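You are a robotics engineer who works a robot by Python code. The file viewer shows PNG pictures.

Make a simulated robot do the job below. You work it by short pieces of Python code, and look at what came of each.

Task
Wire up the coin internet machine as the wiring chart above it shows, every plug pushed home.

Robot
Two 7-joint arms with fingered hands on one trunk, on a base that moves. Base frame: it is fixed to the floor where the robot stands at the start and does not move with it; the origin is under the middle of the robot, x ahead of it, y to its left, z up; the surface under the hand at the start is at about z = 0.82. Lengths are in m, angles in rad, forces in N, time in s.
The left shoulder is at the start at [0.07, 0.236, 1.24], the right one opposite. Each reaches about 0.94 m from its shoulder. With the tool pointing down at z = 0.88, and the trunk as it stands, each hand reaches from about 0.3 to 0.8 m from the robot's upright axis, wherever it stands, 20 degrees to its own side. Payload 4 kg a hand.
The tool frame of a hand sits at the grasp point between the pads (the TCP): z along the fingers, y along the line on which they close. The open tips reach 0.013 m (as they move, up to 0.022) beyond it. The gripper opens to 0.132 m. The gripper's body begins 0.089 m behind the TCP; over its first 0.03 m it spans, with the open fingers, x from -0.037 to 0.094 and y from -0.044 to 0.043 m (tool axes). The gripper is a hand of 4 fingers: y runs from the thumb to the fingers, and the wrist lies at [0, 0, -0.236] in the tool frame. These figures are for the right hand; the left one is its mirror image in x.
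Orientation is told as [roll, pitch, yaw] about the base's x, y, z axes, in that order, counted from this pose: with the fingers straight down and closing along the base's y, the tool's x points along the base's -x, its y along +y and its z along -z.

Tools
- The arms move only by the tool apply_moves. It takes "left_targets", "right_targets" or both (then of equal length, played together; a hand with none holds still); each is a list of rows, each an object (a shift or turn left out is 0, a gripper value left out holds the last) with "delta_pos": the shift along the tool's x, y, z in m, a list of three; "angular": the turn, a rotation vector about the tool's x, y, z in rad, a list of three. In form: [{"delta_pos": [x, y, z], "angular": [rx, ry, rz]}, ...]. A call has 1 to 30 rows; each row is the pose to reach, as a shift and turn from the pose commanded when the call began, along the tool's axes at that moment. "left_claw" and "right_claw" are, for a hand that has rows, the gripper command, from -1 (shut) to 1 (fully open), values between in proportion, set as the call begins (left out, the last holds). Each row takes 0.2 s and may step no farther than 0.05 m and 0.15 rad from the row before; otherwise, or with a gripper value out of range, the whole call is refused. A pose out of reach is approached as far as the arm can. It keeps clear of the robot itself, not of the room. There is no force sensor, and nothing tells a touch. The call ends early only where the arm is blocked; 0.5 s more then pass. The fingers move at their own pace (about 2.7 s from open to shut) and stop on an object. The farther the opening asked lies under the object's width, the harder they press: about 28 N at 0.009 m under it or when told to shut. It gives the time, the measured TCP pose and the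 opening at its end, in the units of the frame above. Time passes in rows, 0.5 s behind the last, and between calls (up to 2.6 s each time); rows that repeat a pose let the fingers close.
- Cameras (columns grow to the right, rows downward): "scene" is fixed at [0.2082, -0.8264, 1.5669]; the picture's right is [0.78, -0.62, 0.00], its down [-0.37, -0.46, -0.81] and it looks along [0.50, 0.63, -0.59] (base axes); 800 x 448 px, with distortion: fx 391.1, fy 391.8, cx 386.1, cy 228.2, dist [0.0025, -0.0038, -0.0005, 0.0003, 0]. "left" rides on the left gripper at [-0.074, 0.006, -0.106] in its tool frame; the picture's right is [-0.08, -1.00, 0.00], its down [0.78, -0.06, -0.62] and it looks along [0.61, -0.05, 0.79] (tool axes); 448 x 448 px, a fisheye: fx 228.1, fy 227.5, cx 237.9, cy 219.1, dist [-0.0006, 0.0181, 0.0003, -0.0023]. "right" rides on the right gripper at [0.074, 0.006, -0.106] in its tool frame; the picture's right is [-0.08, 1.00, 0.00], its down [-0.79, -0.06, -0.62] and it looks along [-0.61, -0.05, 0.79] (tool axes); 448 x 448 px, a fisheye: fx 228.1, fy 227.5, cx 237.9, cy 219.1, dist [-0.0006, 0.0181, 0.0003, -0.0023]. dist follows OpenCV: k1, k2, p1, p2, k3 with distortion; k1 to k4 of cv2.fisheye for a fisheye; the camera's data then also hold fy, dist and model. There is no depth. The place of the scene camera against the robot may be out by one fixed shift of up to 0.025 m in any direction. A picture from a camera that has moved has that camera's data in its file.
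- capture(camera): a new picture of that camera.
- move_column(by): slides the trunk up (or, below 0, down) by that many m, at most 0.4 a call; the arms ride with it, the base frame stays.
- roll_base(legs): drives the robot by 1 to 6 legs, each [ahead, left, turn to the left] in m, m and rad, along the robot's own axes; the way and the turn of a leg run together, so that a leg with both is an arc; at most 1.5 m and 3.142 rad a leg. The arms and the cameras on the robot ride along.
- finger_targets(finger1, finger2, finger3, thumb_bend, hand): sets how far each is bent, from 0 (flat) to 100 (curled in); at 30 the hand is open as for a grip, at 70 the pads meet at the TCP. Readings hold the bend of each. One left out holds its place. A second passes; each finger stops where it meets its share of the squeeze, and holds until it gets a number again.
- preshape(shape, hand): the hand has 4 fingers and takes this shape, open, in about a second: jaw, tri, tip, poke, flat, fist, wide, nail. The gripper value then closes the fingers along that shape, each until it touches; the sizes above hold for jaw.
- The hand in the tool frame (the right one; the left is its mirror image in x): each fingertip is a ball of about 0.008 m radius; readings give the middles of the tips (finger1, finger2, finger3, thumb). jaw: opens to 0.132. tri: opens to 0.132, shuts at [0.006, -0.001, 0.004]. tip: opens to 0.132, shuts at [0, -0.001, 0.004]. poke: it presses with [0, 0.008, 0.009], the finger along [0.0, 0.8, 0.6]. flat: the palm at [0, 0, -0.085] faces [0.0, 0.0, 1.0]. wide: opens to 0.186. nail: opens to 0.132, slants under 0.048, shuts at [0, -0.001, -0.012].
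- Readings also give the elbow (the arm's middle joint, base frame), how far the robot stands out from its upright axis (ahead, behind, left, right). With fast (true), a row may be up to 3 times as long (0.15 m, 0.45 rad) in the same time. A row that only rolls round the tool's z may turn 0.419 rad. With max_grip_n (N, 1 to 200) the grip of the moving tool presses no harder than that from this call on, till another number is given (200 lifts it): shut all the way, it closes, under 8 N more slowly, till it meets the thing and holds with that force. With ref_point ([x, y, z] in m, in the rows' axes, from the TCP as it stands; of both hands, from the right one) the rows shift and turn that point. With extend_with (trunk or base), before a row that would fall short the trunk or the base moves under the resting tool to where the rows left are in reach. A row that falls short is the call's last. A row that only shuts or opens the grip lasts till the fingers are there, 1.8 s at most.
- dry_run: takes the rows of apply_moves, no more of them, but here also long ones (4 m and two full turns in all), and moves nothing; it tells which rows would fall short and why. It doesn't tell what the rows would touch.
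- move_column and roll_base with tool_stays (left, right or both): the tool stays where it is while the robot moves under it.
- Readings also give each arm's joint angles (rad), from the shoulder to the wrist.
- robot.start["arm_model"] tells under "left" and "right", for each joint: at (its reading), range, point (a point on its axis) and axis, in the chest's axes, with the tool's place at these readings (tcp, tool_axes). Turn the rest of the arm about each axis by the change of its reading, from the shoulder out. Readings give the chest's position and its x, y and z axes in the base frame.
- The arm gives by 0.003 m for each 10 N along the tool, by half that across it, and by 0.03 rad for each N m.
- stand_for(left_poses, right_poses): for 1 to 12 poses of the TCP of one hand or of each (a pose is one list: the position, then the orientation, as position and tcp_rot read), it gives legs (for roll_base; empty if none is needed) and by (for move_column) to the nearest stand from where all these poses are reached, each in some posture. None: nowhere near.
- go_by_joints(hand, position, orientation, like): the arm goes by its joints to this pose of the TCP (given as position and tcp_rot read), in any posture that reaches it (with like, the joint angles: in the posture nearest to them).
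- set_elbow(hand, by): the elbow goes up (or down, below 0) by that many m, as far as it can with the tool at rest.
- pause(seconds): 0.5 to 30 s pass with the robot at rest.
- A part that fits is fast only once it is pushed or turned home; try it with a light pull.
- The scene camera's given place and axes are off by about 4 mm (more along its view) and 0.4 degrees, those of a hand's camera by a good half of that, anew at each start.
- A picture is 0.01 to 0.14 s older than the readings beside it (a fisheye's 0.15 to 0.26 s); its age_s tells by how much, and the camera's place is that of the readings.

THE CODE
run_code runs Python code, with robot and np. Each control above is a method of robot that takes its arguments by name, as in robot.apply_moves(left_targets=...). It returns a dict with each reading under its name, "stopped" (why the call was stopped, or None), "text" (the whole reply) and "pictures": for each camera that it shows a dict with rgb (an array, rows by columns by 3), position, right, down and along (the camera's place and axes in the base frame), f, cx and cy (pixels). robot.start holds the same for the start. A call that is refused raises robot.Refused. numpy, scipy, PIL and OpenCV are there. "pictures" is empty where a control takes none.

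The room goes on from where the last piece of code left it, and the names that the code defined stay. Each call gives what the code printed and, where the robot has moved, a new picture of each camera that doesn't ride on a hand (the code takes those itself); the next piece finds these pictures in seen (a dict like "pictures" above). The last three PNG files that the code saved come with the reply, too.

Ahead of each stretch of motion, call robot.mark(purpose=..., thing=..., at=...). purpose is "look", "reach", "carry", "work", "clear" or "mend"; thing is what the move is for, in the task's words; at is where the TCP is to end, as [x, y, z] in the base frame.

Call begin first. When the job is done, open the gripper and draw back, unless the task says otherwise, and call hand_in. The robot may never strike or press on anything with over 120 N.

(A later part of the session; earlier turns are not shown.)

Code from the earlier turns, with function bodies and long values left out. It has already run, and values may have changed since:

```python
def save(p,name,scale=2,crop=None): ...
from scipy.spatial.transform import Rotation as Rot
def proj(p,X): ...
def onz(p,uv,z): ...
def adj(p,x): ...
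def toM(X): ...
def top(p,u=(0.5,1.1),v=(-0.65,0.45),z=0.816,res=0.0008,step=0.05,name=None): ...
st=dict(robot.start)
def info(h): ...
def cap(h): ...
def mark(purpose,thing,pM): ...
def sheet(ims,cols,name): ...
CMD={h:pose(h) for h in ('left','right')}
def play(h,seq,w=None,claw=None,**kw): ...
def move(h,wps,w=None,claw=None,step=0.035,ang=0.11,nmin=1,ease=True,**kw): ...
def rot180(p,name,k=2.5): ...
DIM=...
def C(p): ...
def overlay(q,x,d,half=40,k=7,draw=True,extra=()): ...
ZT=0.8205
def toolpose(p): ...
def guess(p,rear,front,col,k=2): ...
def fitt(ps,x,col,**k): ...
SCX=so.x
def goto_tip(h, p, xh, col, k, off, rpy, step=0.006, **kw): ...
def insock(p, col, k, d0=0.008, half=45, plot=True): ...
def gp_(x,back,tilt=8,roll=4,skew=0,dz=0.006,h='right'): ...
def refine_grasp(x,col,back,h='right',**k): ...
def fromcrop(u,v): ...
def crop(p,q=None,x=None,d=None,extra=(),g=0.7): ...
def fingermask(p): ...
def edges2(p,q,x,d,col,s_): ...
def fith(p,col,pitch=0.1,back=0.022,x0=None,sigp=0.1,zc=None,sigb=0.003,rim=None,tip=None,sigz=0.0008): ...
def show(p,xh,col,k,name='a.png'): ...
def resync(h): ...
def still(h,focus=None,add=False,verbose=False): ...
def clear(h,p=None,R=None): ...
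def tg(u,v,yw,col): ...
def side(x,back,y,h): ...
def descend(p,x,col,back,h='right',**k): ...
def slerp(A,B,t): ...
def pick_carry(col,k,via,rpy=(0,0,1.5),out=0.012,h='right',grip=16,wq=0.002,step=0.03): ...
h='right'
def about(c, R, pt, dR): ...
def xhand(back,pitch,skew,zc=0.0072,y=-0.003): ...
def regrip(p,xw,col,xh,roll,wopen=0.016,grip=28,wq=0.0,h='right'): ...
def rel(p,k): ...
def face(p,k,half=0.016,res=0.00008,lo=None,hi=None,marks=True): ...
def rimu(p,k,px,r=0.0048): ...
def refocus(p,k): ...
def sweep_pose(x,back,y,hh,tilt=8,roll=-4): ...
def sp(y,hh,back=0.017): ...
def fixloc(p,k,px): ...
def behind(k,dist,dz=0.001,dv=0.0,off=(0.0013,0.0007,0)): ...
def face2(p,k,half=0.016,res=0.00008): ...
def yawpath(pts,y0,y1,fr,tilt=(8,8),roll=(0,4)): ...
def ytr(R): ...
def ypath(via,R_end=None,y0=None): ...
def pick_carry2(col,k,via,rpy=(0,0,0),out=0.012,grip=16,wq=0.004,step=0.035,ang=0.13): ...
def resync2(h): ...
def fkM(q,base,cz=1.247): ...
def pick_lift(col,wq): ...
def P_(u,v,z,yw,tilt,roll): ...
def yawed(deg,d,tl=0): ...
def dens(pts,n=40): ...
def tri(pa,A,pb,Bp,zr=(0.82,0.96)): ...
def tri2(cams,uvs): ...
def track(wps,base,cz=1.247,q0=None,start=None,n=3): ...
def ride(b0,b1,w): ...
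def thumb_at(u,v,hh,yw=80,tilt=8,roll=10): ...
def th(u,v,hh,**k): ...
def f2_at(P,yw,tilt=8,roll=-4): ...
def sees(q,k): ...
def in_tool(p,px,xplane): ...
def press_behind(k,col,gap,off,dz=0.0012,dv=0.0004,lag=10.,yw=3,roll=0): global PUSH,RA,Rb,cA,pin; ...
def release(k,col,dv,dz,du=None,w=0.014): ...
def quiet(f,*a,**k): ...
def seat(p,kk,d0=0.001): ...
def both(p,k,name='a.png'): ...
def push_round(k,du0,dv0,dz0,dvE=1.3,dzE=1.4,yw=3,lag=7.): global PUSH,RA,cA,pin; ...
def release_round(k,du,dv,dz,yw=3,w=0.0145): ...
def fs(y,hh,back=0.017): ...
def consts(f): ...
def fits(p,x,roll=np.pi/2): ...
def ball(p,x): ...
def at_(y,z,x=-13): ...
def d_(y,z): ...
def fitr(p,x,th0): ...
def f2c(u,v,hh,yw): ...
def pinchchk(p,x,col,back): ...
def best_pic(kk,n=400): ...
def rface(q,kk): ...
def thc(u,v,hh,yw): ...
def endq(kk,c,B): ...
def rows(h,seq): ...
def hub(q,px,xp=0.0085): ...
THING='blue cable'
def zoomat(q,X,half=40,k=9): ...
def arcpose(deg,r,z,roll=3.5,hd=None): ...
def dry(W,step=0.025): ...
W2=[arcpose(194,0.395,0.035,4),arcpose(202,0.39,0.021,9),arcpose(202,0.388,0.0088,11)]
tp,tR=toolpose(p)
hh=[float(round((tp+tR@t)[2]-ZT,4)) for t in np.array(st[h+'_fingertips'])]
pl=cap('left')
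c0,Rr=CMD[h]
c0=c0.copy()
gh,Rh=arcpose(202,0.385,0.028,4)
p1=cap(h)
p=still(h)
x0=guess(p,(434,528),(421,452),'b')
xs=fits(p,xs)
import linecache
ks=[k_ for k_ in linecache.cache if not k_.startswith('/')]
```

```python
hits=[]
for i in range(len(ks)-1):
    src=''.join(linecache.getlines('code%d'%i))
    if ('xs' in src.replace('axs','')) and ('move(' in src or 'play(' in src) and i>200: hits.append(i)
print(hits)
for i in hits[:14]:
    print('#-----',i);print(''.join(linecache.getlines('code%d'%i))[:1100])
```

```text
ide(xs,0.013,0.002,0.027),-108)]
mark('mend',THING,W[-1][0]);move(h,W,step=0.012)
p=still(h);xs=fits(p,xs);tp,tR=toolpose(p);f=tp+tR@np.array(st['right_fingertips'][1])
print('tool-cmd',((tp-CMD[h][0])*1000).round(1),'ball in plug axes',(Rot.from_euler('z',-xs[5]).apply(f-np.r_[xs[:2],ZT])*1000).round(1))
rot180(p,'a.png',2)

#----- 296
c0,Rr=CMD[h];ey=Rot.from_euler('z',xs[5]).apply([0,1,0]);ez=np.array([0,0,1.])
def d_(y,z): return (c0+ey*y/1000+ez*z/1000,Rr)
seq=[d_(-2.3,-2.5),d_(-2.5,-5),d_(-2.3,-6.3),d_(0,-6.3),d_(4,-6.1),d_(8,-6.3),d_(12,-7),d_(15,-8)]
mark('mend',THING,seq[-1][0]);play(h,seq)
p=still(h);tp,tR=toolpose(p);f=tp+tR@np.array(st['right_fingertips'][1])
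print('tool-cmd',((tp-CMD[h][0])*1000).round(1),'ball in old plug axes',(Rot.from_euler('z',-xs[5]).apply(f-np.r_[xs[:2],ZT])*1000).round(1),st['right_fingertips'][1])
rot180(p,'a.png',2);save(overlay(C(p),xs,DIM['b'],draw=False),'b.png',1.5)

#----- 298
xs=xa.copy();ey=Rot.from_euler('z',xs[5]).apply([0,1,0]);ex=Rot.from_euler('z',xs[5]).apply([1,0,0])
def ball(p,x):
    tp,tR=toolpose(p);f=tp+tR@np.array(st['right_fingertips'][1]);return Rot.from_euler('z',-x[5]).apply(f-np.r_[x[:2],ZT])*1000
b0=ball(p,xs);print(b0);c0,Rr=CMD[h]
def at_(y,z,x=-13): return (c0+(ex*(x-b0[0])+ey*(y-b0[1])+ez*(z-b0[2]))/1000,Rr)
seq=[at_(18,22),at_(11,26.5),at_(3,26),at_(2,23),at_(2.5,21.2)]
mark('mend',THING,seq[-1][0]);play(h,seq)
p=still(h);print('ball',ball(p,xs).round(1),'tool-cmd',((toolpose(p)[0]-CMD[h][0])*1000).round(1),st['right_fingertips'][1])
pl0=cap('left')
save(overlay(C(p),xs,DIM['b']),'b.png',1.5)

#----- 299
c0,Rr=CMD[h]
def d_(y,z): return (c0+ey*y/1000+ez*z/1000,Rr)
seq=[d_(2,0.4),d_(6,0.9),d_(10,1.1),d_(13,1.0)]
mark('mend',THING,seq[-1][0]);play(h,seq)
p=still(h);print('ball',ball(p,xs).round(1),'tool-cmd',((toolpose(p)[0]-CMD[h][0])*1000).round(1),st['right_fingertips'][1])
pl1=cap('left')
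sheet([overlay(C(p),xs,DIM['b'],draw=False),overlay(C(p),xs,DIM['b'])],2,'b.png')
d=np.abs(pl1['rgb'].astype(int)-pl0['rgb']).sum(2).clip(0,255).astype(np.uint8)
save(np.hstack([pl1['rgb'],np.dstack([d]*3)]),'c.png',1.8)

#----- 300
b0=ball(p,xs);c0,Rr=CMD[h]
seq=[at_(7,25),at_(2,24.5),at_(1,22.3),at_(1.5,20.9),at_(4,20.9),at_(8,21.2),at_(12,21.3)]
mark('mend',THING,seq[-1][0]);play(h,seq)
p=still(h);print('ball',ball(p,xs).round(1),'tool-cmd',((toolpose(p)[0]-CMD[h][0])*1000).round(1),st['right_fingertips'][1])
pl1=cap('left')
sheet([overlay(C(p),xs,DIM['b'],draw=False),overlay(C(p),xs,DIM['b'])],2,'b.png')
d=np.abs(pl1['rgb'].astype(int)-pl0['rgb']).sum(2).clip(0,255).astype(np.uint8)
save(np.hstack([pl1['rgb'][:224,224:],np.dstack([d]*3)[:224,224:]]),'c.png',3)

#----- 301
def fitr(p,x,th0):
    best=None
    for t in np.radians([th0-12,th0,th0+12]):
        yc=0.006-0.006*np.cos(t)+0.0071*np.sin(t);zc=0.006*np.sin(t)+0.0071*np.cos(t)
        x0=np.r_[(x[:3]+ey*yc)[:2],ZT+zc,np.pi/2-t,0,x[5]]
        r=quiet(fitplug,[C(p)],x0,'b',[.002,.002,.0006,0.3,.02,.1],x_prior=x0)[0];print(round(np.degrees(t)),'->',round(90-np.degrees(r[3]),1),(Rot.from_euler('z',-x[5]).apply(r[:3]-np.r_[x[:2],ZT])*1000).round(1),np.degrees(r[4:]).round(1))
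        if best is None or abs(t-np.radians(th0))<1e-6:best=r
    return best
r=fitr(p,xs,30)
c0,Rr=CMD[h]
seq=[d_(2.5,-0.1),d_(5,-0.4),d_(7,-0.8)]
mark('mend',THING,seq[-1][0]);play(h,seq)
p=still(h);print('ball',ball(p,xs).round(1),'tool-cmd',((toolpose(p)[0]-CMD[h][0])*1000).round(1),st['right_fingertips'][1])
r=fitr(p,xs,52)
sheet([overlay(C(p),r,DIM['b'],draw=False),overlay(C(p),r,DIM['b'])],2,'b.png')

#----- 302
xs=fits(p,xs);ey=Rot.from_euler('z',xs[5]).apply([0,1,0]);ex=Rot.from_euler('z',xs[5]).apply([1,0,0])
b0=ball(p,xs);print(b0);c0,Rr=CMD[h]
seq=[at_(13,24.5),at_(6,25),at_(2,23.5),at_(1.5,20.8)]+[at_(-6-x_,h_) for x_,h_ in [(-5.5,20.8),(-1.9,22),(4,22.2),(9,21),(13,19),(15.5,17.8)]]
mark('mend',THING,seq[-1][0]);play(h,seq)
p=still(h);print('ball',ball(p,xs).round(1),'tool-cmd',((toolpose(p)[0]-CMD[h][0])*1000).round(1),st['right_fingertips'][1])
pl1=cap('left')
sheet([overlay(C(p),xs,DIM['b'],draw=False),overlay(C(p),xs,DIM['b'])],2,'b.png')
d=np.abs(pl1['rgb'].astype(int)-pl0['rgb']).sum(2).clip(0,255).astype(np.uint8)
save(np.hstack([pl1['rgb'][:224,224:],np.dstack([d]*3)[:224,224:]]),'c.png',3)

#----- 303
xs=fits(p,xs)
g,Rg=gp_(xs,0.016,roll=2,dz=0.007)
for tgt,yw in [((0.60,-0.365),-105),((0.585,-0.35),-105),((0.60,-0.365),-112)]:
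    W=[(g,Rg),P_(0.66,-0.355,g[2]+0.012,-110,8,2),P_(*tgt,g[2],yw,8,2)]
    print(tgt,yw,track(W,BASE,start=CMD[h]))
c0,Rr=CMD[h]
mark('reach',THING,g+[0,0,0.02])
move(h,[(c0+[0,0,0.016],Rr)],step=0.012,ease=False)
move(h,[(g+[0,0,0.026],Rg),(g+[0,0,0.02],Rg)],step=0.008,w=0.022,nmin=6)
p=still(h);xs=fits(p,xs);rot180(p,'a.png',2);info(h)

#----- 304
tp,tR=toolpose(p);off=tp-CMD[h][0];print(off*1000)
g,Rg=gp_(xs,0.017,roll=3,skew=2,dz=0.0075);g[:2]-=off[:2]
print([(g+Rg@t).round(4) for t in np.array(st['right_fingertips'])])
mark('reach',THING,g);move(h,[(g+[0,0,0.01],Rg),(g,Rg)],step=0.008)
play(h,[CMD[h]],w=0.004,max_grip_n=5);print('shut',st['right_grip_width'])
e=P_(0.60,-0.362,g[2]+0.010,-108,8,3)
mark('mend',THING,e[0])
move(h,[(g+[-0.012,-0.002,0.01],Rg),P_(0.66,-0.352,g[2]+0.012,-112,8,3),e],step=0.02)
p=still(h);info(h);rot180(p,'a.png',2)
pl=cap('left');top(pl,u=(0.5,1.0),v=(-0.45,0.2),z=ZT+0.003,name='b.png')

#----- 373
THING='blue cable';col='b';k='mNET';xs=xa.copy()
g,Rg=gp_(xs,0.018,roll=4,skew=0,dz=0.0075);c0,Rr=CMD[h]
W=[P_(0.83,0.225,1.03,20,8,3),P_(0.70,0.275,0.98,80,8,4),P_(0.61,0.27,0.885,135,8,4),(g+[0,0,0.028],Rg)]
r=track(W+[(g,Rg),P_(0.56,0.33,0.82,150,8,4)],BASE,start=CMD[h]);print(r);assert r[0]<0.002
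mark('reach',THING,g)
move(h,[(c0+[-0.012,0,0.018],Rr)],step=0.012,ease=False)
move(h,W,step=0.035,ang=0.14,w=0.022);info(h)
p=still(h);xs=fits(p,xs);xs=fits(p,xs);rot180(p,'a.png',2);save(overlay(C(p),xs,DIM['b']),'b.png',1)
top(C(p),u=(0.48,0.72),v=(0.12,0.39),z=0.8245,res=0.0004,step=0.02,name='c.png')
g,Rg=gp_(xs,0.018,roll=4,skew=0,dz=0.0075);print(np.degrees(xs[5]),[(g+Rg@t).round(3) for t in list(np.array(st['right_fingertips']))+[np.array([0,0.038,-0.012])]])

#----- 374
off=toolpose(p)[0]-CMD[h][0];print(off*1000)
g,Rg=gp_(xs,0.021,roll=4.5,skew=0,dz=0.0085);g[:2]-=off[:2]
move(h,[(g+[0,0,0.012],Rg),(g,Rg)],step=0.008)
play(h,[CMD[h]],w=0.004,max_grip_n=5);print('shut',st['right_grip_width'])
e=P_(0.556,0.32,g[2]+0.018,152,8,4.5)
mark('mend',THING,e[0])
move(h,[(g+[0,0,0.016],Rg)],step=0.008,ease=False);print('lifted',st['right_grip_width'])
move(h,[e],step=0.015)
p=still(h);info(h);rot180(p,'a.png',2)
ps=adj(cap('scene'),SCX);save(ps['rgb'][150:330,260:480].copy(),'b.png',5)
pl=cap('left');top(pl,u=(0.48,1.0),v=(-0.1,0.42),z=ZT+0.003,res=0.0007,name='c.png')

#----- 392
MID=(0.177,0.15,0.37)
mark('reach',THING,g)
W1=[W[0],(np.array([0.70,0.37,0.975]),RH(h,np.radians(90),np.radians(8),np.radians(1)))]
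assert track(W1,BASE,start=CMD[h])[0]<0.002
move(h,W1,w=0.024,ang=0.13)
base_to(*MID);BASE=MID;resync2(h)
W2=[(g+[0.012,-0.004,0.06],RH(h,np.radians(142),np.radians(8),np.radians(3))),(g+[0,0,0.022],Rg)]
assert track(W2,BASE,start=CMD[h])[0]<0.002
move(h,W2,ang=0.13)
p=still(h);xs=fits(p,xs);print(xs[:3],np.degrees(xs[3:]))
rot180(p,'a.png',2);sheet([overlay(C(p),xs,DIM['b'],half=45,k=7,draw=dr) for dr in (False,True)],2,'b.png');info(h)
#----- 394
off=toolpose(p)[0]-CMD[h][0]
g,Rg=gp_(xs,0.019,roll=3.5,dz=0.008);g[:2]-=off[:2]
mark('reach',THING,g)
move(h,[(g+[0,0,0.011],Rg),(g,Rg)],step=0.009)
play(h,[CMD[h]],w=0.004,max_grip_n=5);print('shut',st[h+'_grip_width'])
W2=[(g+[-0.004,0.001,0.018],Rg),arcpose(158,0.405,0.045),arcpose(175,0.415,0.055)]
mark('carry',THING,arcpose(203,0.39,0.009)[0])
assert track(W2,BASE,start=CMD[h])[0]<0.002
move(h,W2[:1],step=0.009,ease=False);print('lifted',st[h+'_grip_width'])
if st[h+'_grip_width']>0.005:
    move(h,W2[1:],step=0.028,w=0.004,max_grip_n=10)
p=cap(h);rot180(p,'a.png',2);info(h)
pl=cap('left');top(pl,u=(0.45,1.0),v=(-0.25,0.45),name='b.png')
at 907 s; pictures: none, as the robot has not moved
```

```python
ps_=adj(cap('scene'),SCX);pl=cap('left')
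save(ps_['rgb'][160:320,300:480].copy(),'a.png',6)
save(np.ascontiguousarray(pl['rgb']),'b.png',2.4)
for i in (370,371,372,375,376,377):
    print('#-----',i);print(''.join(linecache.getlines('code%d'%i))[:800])
```

```text
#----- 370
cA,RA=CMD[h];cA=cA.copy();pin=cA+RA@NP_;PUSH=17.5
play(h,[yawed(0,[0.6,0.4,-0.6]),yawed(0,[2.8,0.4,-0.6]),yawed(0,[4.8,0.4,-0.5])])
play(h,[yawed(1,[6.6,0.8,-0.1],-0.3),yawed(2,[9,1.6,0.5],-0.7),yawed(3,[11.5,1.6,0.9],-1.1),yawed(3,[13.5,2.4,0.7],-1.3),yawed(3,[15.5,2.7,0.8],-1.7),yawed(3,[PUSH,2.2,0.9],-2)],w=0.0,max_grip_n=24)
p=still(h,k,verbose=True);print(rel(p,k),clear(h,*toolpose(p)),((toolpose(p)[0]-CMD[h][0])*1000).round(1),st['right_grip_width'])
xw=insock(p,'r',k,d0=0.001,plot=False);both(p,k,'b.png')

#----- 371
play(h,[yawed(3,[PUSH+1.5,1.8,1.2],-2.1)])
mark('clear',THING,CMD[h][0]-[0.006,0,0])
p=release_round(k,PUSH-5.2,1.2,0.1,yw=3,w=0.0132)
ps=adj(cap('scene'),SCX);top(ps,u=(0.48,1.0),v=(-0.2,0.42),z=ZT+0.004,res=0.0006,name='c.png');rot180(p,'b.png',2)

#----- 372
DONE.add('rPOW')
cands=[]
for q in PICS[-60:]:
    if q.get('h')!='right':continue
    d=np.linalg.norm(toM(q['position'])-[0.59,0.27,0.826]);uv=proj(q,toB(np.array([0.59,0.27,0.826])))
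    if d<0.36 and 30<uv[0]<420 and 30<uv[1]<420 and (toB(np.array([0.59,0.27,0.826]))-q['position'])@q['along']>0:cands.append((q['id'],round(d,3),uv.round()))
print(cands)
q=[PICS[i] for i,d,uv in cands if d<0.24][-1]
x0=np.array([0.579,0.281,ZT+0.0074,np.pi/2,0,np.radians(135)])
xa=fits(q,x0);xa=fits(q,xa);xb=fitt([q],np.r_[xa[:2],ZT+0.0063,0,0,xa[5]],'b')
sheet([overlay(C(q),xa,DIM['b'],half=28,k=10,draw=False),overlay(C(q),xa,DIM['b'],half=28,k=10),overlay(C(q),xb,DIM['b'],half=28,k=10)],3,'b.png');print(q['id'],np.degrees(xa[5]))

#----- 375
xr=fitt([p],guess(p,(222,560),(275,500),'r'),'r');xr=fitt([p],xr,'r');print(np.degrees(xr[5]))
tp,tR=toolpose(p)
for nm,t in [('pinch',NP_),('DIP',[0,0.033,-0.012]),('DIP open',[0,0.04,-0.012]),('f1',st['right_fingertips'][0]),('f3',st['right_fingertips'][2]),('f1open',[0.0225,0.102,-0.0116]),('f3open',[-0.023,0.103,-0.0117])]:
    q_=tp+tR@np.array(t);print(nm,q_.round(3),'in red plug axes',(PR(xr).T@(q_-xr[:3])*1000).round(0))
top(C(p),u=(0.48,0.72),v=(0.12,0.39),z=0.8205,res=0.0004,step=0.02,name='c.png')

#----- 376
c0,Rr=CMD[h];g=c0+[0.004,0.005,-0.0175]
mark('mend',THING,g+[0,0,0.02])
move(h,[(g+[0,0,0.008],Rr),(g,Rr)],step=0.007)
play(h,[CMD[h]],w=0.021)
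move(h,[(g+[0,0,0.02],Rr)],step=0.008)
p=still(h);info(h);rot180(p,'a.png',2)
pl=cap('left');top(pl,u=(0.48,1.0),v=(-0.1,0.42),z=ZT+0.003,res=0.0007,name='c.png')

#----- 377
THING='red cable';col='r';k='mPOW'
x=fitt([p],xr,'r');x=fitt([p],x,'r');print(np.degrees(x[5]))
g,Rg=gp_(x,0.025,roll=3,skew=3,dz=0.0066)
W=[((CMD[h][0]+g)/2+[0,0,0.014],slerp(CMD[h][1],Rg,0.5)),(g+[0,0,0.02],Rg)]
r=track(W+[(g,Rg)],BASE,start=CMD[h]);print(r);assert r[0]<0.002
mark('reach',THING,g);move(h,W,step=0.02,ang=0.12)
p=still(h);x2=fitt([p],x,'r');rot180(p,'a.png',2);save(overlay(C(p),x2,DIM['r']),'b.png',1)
at 907 s; pictures: a.png, b.png
```

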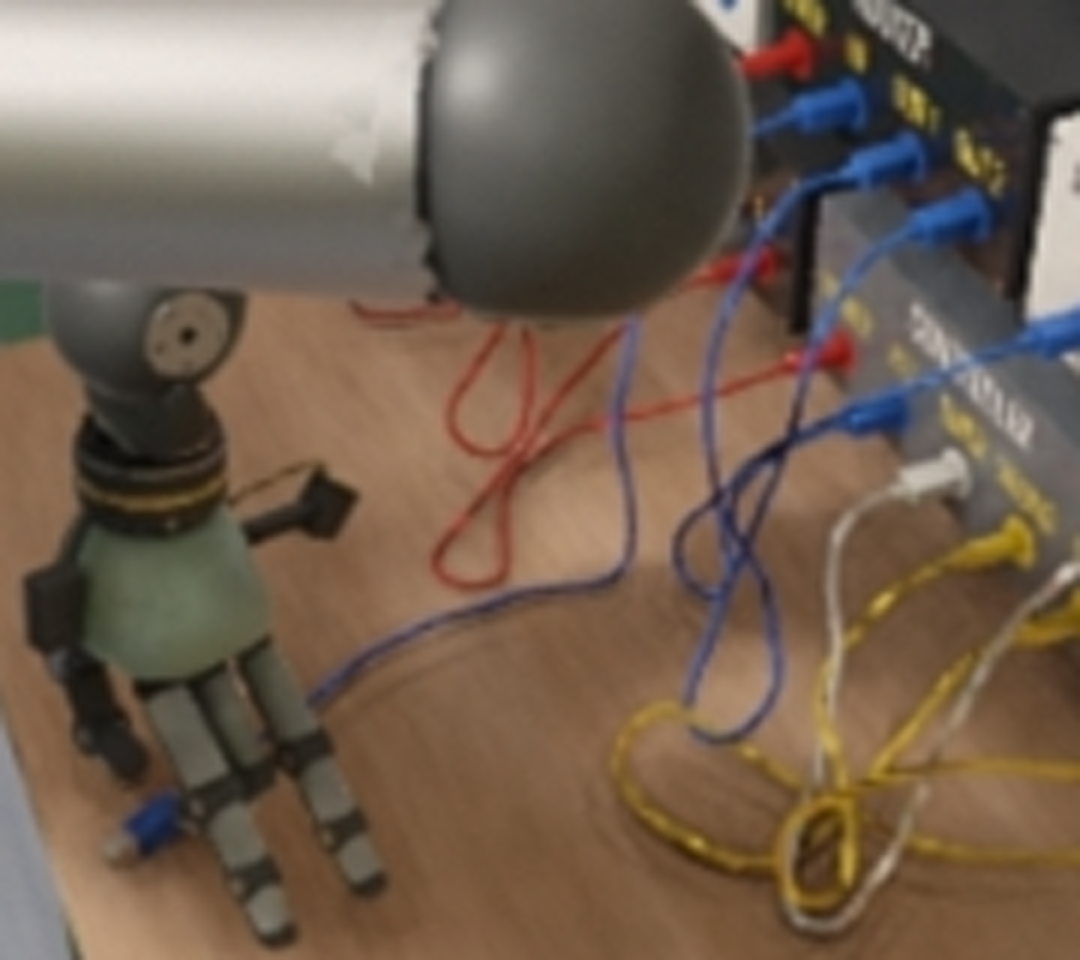

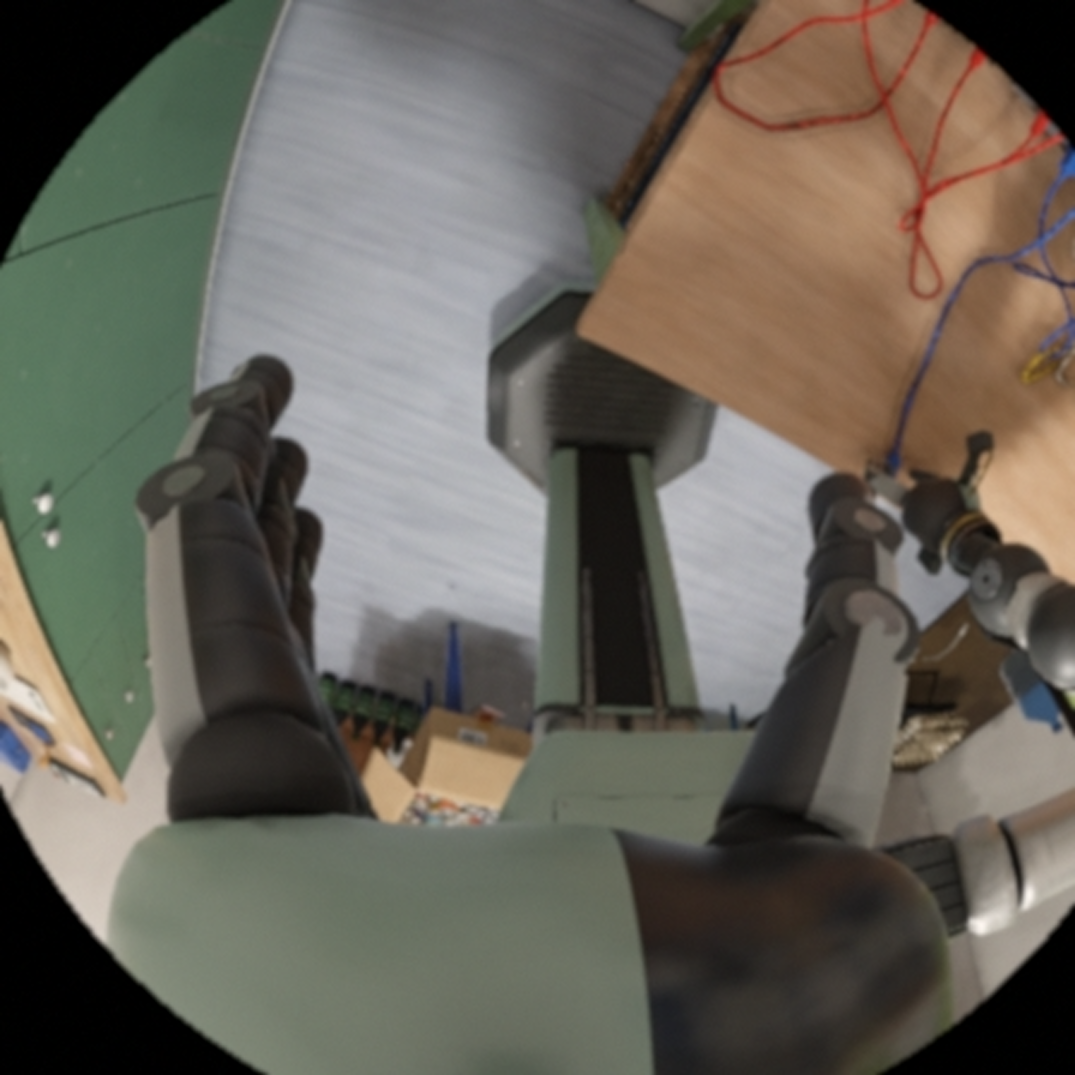

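```python
S=np.array([(635,320),(626,360),(620,400),(622,450),(632,510),(631,555),(615,577),(560,588),(500,596),(440,618),(380,650),(315,700)])/6+[300-0.5,160-0.5]
Lp=np.array([(1074,208),(1045,238),(1025,254),(1000,259),(980,263),(965,278),(945,315),(925,365),(908,410),(897,450)])/2.4-0.5
t=np.linspace(0,len(Lp)-1,400);Ld=np.c_[np.interp(t,range(len(Lp)),Lp[:,0]),np.interp(t,range(len(Lp)),Lp[:,1])]
ql=C(pl)
P3=[]
for s_ in S:
    zs=np.linspace(0.81,1.02,211);Xs=np.array([onz(ps_,s_,z) for z in zs]);uv=proj(ql,Xs)
    d=np.linalg.norm(uv[:,None]-Ld[None],axis=2).min(1);i=d.argmin();P3.append(toM(Xs[i]));print(P3[-1].round(3),d[i].round(1))
P3=np.array(P3);D=np.diff(P3,axis=0);print('head',np.degrees(np.arctan2(D[:,1],D[:,0]))%360,'\npitch',np.degrees(np.arcsin(D[:,2]/np.linalg.norm(D,axis=1))))
```

```text
[0.816 0.11  0.935] 0.3
[0.808 0.101 0.92 ] 0.3
[0.802 0.093 0.904] 0.3
[0.798 0.083 0.883] 0.3
[0.798 0.07  0.856] 0.3
[0.794 0.062 0.836] 0.2
[0.787 0.063 0.824] 0.2
[0.761 0.069 0.821] 0.3
[0.73  0.07  0.825] 0.3
[0.697 0.065 0.827] 0.2
[0.664 0.055 0.827] 0.2
[0.627 0.038 0.824] 0.2
head [226.4059 231.3641 252.3459 270.3317 245.0604 172.1939 166.8219 177.1238 189.883  196.5158 204.2279] 
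pitch [-51.1387 -57.1909 -61.7656 -65.0447 -65.0448 -57.2107  -6.3894   7.4901   3.454    0.      -4.1874]
at 907 s; pictures: none, as the robot has not moved
```

```python
ey=Rot.from_euler('z',xs[5]).apply([0,1,0]);ex=Rot.from_euler('z',xs[5]).apply([1,0,0]);ez=np.array([0,0,1.])
b0=ball(p,xs);print(b0);c0,Rr=CMD[h];c0=c0.copy()
def at_(y,z,x=-13): return (c0+(ex*(x-b0[0])+ey*(y-b0[1])+ez*(z-b0[2]))/1000,Rr)
I=1.5
seq=[at_(11,27.5),at_(4,26),at_(3,23),at_(3,22.2-I),at_(0.4,23.7-I),at_(-3,25-I),at_(-8.9,26-I),at_(-15.2,24.9-I),at_(-20,22.1-I),at_(-22,19.8-I+0.3)]
o=robot.dry_run(right_targets=rows(h,seq));print(o['text'][:300])
assert o['text'].startswith('every')
mark('mend',THING,seq[-1][0]);play(h,seq)
p=still(h);print('ball',ball(p,xs).round(1),'tool-cmd',((toolpose(p)[0]-CMD[h][0])*1000).round(1),st['right_fingertips'][1]);info(h)
rot180(p,'a.png',2)
sheet([overlay(C(p),xs,DIM['b'],half=55,k=6,draw=dr) for dr in (False,True)],2,'b.png')
```

```text
[-14.7276  22.674   28.2496]
every row is in reach
right fingertips at the last pose, as now bent (base frame): [[0.545, -0.212, 0.843], [0.513, -0.133, 0.839], [0.499, -0.217, 0.849], [0.508, -0.091, 0.837]]
ball [-11.9 -22.7  18.2] tool-cmd [-0.5  0.2 -0.2] [0.0, 0.0202, -0.0105]
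right t 909.5 M [0.5207 0.0289 0.8259] rpy [ 0.07   -0.14   -2.7678] w 0.0252 bend [1.0, 68.0, 1.0, 52.0] q [ 1.67  0.82 -2.14  2.43 -1.26 -0.19 -1.61] elb [ 0.6514 -0.1763  1.2476]
at 909 s; pictures: scene, a.png, b.png
```

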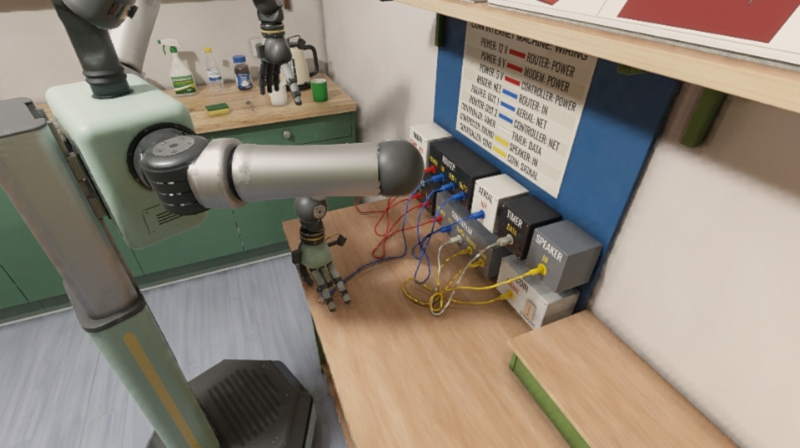

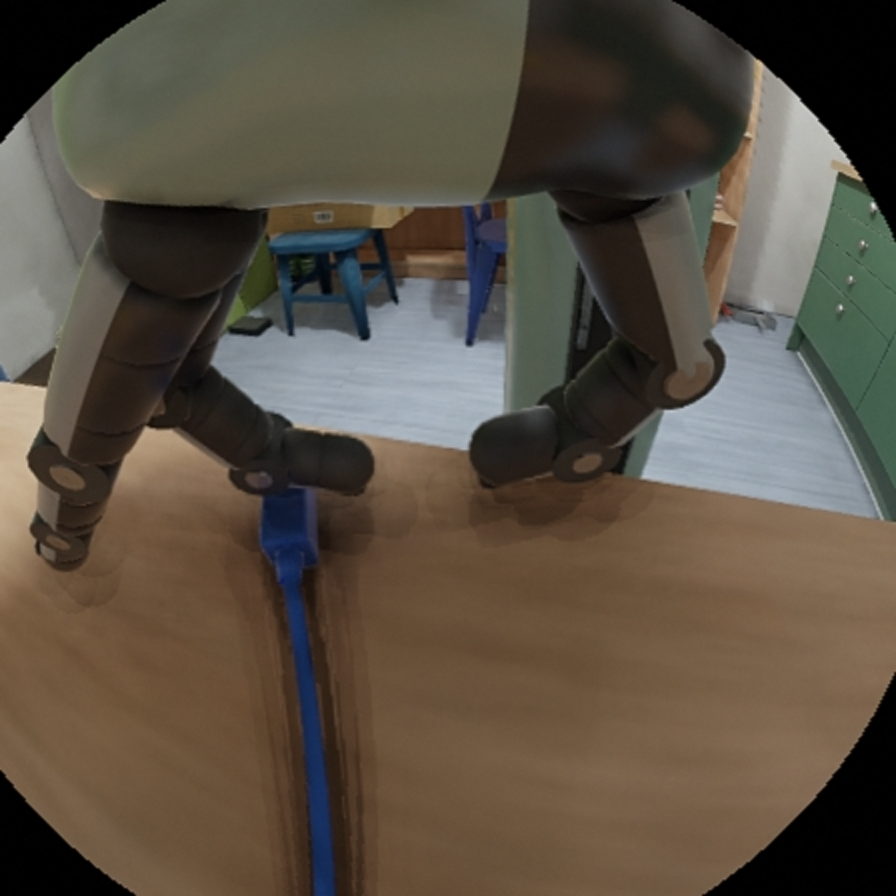

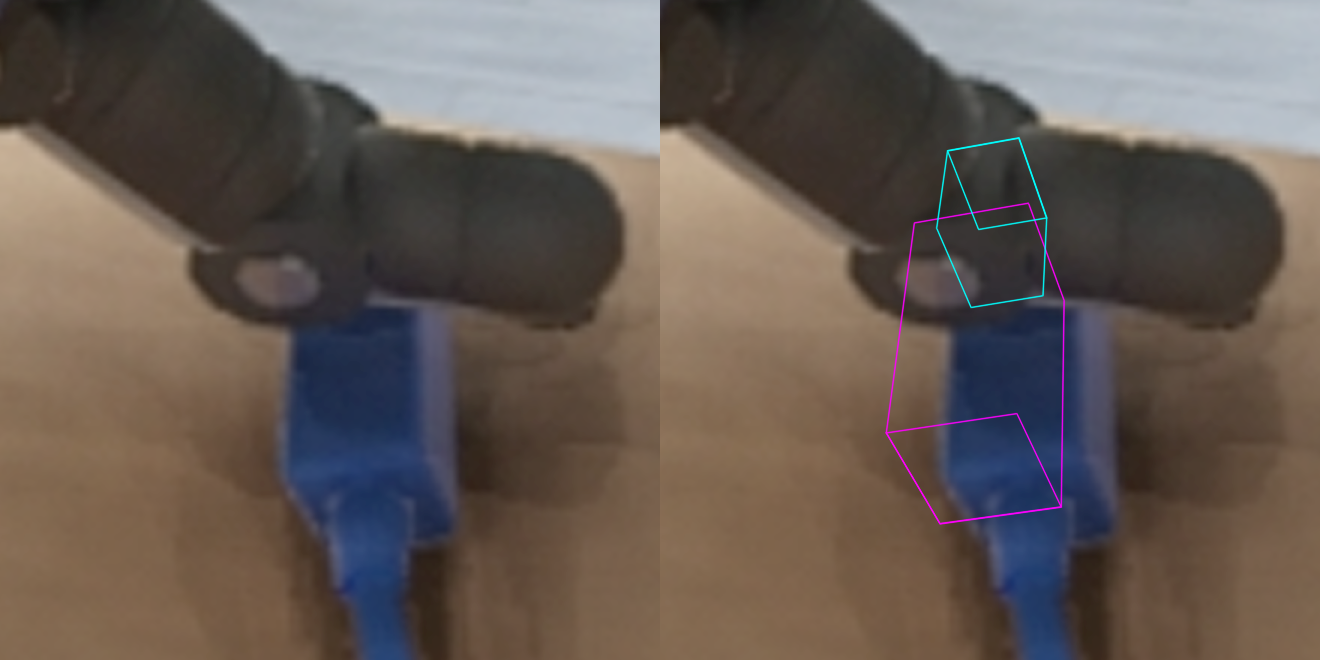

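```python
x0=xs.copy();x0[:3]+=ey*-0.0045;x0[5]+=np.radians(-3)
xa=fits(p,x0);xa=fits(p,xa);print(np.degrees(xa[3:]),Rot.from_euler('z',-xs[5]).apply(xa[:3]-xs[:3])*1000)
xf=fitt([p],np.r_[xa[:3],0,0,xa[5]],'b')
sheet([overlay(C(p),x_,DIM['b'],half=40,k=8,draw=True) for x_ in (xa,xf)],2,'b.png')
ps_=adj(cap('scene'),SCX);save(ps_['rgb'][160:320,300:480].copy(),'a.png',5)
```

```text
fit [ 0.5303 -0.0081  0.8277  1.5745 -0.0006 -2.663 ] sd [0.0002 0.0002 0.0003 0.0076 0.0049 0.0079] n [88] {}
fit [ 0.5303 -0.0081  0.8278  1.5745 -0.0005 -2.6623] sd [0.0002 0.0002 0.0003 0.0076 0.0049 0.0078] n [88] {}
[  90.2116   -0.031  -152.5413] [-4.6202 -5.0789  0.0766]
fit [ 0.531  -0.0094  0.8266  0.0073 -0.0001 -2.5637] sd [0.0003 0.0002 0.0003 0.0093 0.005  0.01  ] n [75] {}
at 909 s; pictures: b.png, a.png
```

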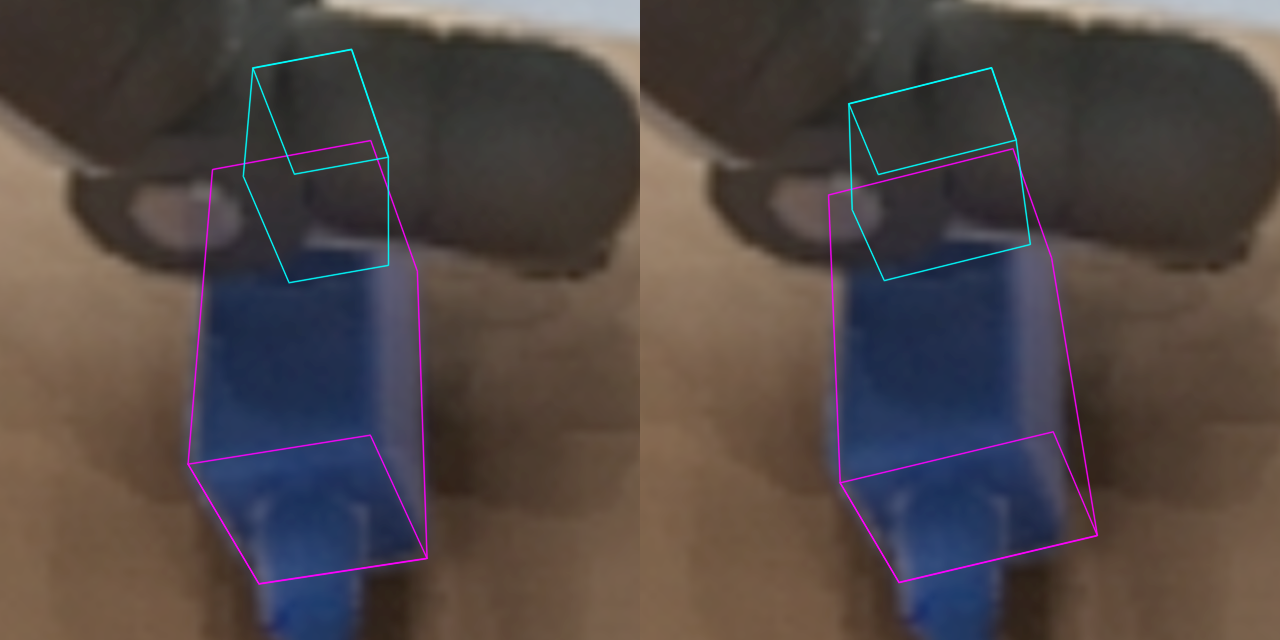

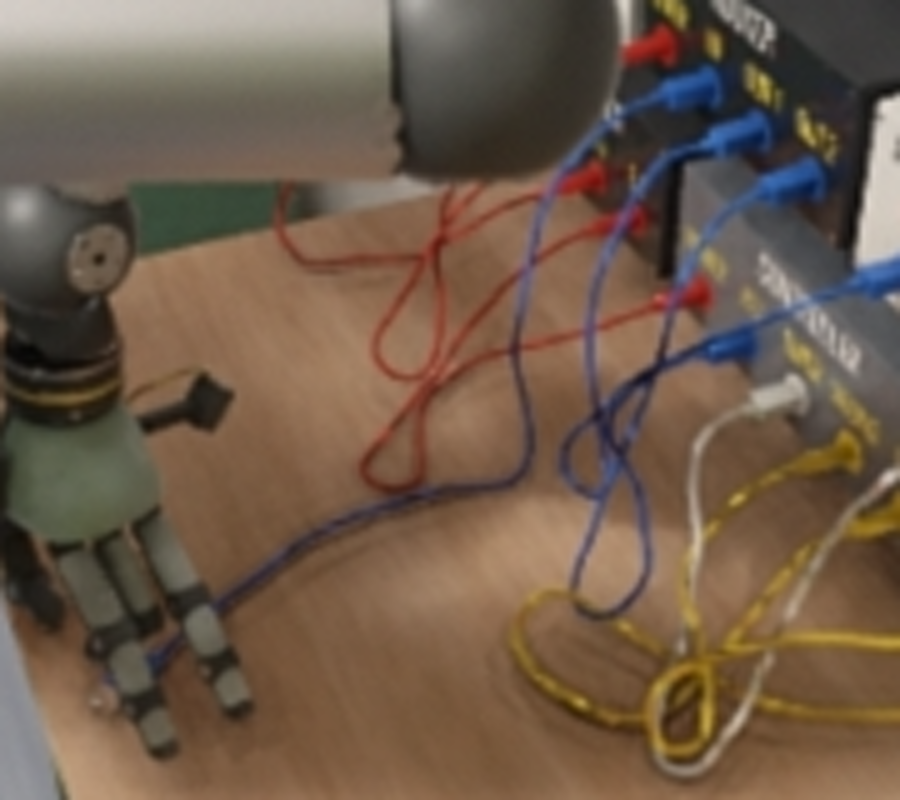

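```python
xs=xa.copy()
ey=Rot.from_euler('z',xs[5]).apply([0,1,0]);ex=Rot.from_euler('z',xs[5]).apply([1,0,0])
b0=ball(p,xs);print(b0);c0,Rr=CMD[h];c0=c0.copy()
seq=[at_(b0[1],28,b0[0]),at_(b0[1],39,-11),at_(-19,46,-12)]
o=robot.dry_run(right_targets=rows(h,seq));print(o['text'][:200])
assert o['text'].startswith('every')
mark('mend',THING,seq[-1][0]);play(h,seq[:2]);play(h,seq[2:],w=0.058)
p=still(h);xs=fits(p,xs);print('ball',ball(p,xs).round(1),'tool-cmd',((toolpose(p)[0]-CMD[h][0])*1000).round(1),st['right_fingertips']);info(h)
rot180(p,'a.png',2)
sheet([overlay(C(p),xs,DIM['b'],half=55,k=6,draw=dr) for dr in (False,True)],2,'b.png')
```

```text
[ -7.4556 -17.5946  18.1723]
every row is in reach
right fingertips at the last pose, as now bent (base frame): [[0.549, -0.21, 0.87], [0.517, -0.13, 0.867], [0.503, -0.214, 0.877], [0.512, -0.088, 0.866]]
fit [ 0.5302 -0.0104  0.8279  1.5674  0.0003 -2.6459] sd [0.0002 0.0002 0.0003 0.0075 0.005  0.0071] n [114] {}
ball [-11.   -2.7  42.3] tool-cmd [ 0.2 -0.9  1.4] [[0.0233, 0.1028, -0.0117], [0.0002, 0.0368, -0.004], [-0.0238, 0.1025, -0.0121], [-0.0005, -0.039, -0.0048]]
right t 911.3 M [0.524  0.0314 0.8558] rpy [ 0.07   -0.14   -2.7678] w 0.0575 bend [1.0, 54.0, 1.0, 42.0] q [ 1.73  0.84 -2.1   2.48 -1.3  -0.11 -1.57] elb [ 0.6462 -0.176   1.261 ]
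at 911 s; pictures: scene, a.png, b.png
```

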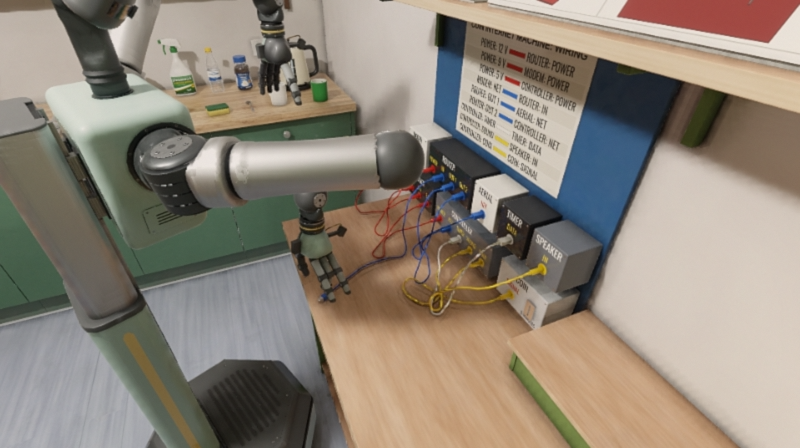

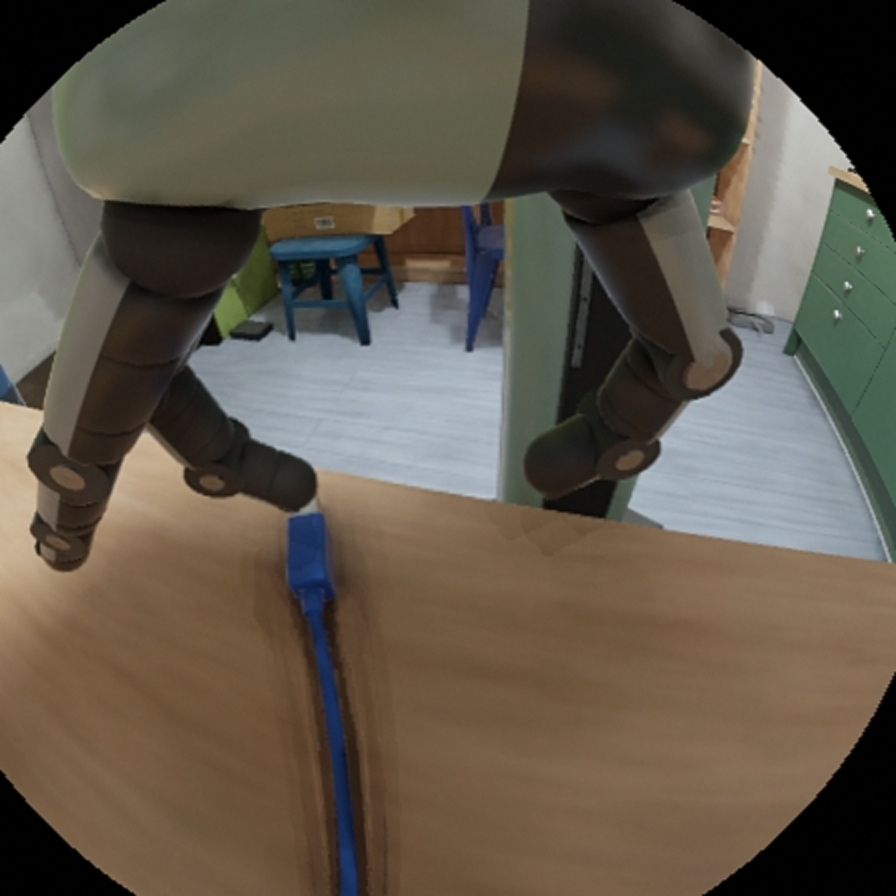

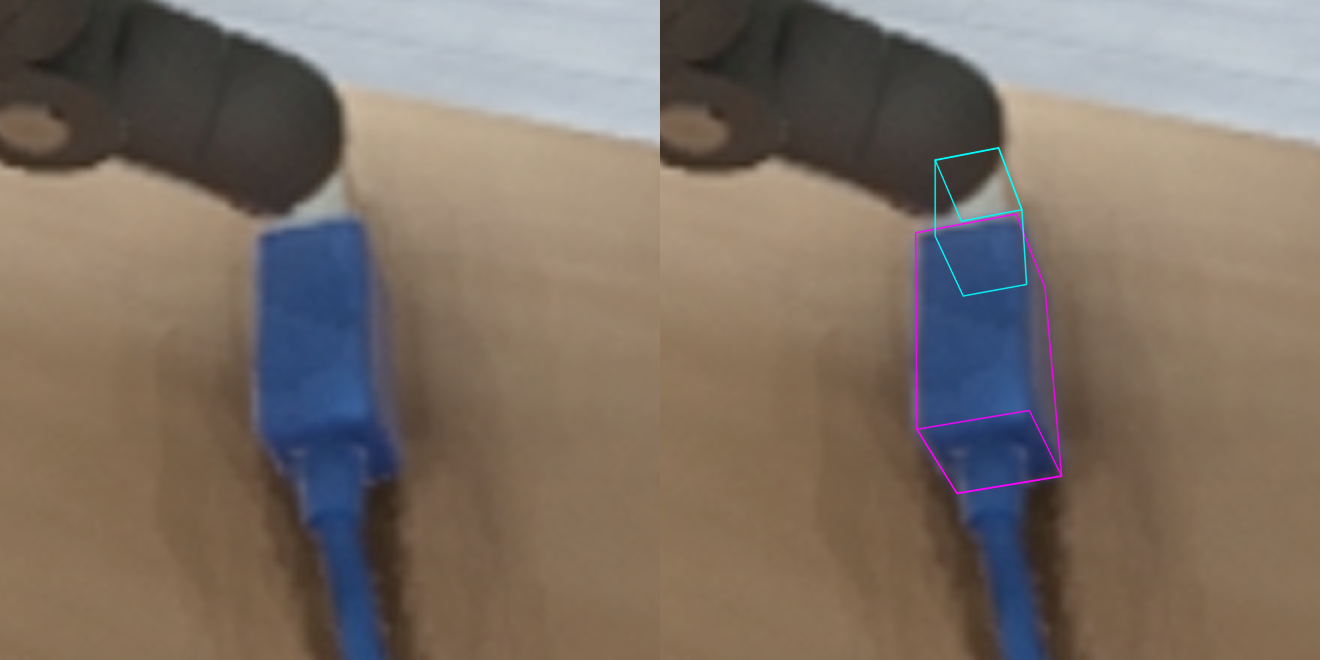

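```python
ey=Rot.from_euler('z',xs[5]).apply([0,1,0]);ex=Rot.from_euler('z',xs[5]).apply([1,0,0])
def ballT(p,x):
    tp,tR=toolpose(p);f=tp+tR@np.array(st['right_fingertips'][3]);return Rot.from_euler('z',-x[5]).apply(f-np.r_[x[:2],ZT])*1000
b0=ballT(p,xs);print(b0);c0,Rr=CMD[h];c0=c0.copy()
W2=[at_(-35,34,-13),at_(-4,27,-13)]
print(dry(W2));assert dry(W2).startswith('every')
mark('mend',THING,W2[-1][0]);move(h,W2,step=0.025)
p=still(h);xs=fits(p,xs);print('thumb',ballT(p,xs).round(1),'tool-cmd',((toolpose(p)[0]-CMD[h][0])*1000).round(1))
rot180(p,'a.png',2)
sheet([overlay(C(p),xs,DIM['b'],half=45,k=7,draw=dr) for dr in (False,True)],2,'b.png')
```

```text
[-18.8574 -77.9904  37.9705]
every row is in reach
fit [ 0.5338 -0.0138  0.8278  1.5739  0.0002 -2.5019] sd [0.0003 0.0001 0.0003 0.0094 0.005  0.0113] n [61] {}
thumb [-12.4  -6.4  23.6] tool-cmd [-1.  -0.9 -1. ]
at 913 s; pictures: scene, a.png, b.png
```

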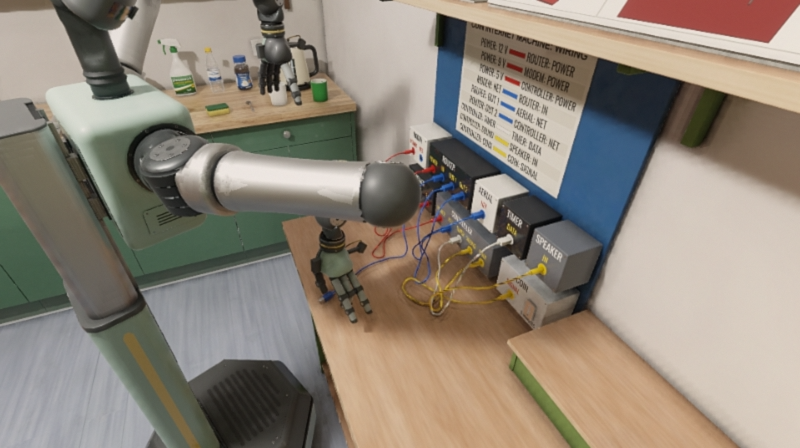

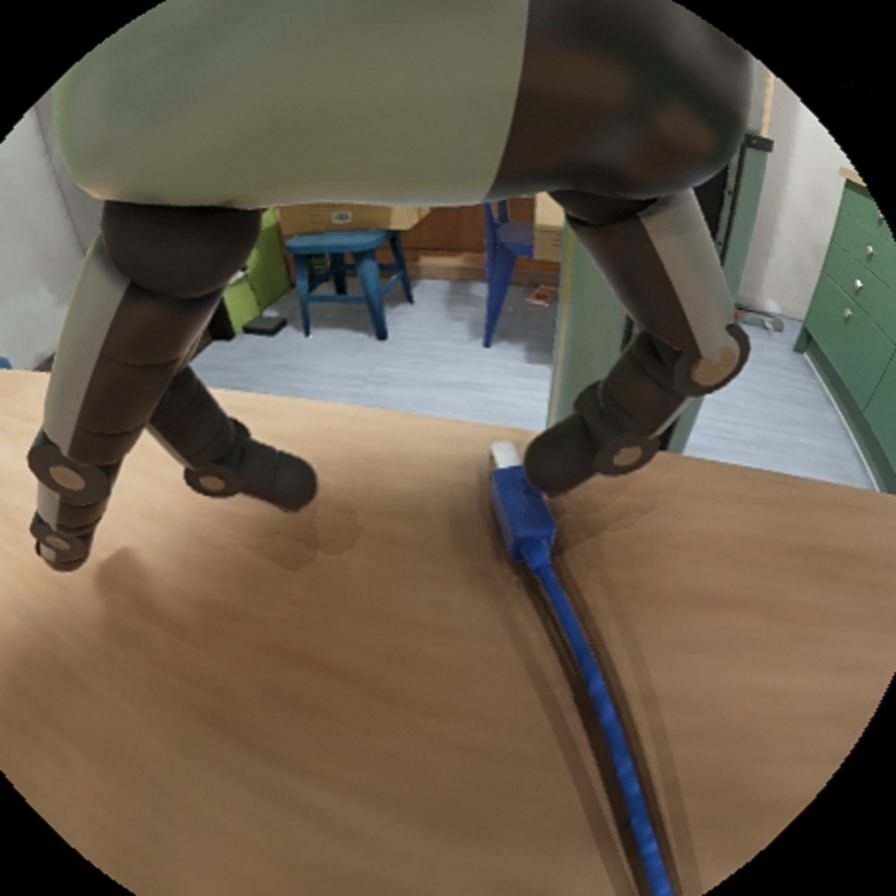

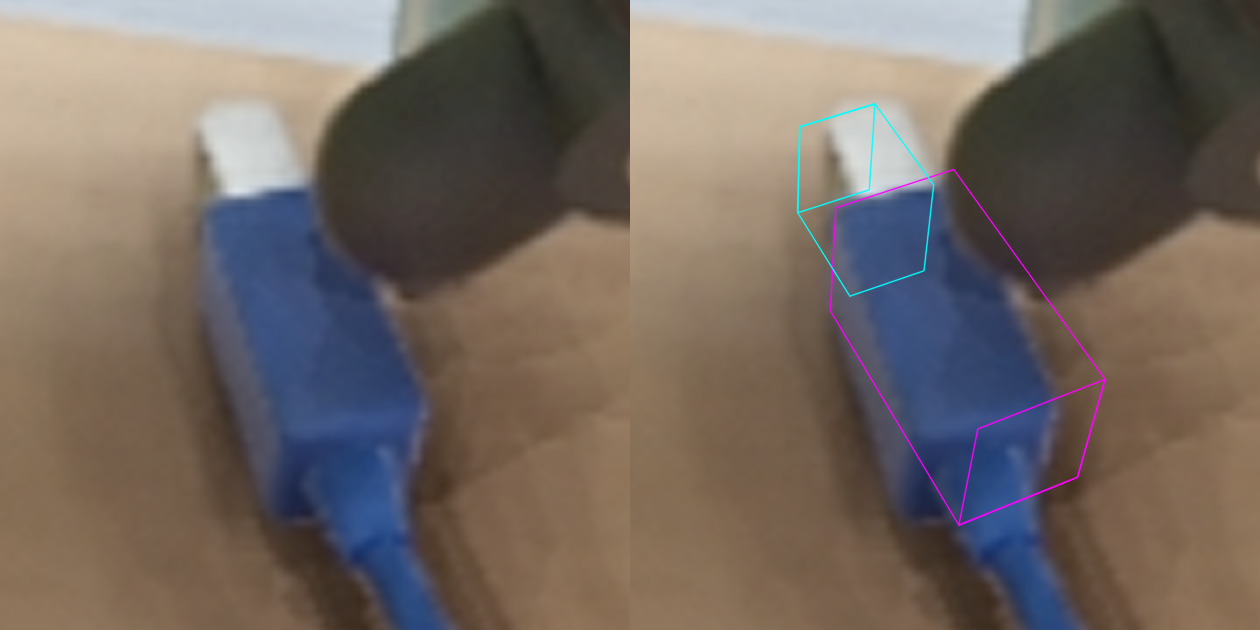

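```python
x0=xs.copy();x0[5]=np.radians(208);x0[:3]+=ey*0.001
xs=fits(p,x0);xs=fits(p,xs);print(np.degrees(xs[3:]),'thumb',ballT(p,xs).round(1))
q=C(p);tp,tR=toolpose(p);f=tp+tR@np.array(st['right_fingertips'][3])
d_=f-toM(q['position']);d_/=np.linalg.norm(d_);a_=np.cross(d_,ez);a_/=np.linalg.norm(a_);b_=np.cross(d_,a_)
cir=f+0.008*(np.cos(np.linspace(0,6.3,24))[:,None]*a_+np.sin(np.linspace(0,6.3,24))[:,None]*b_)
sheet([overlay(q,xs,DIM['b'],half=45,k=7,draw=dr,extra=[cir] if dr else []) for dr in (False,True)],2,'b.png');print(st['right_fingertips'])
```

```text
fit [ 0.5337 -0.0136  0.8277  1.5739  0.0007  3.584 ] sd [0.0003 0.0001 0.0003 0.0076 0.0049 0.0067] n [110] {}
fit [ 0.5337 -0.0136  0.8277  1.5744  0.0006  3.5845] sd [0.0003 0.0001 0.0003 0.0076 0.0049 0.0067] n [110] {}
[ 90.2077   0.037  205.3742] thumb [-10.9  -8.4  23.6]
[[0.0233, 0.1028, -0.0117], [0.0002, 0.0368, -0.004], [-0.0238, 0.1025, -0.0121], [0.0007, -0.038, -0.004]]
at 913 s; pictures: b.png
```

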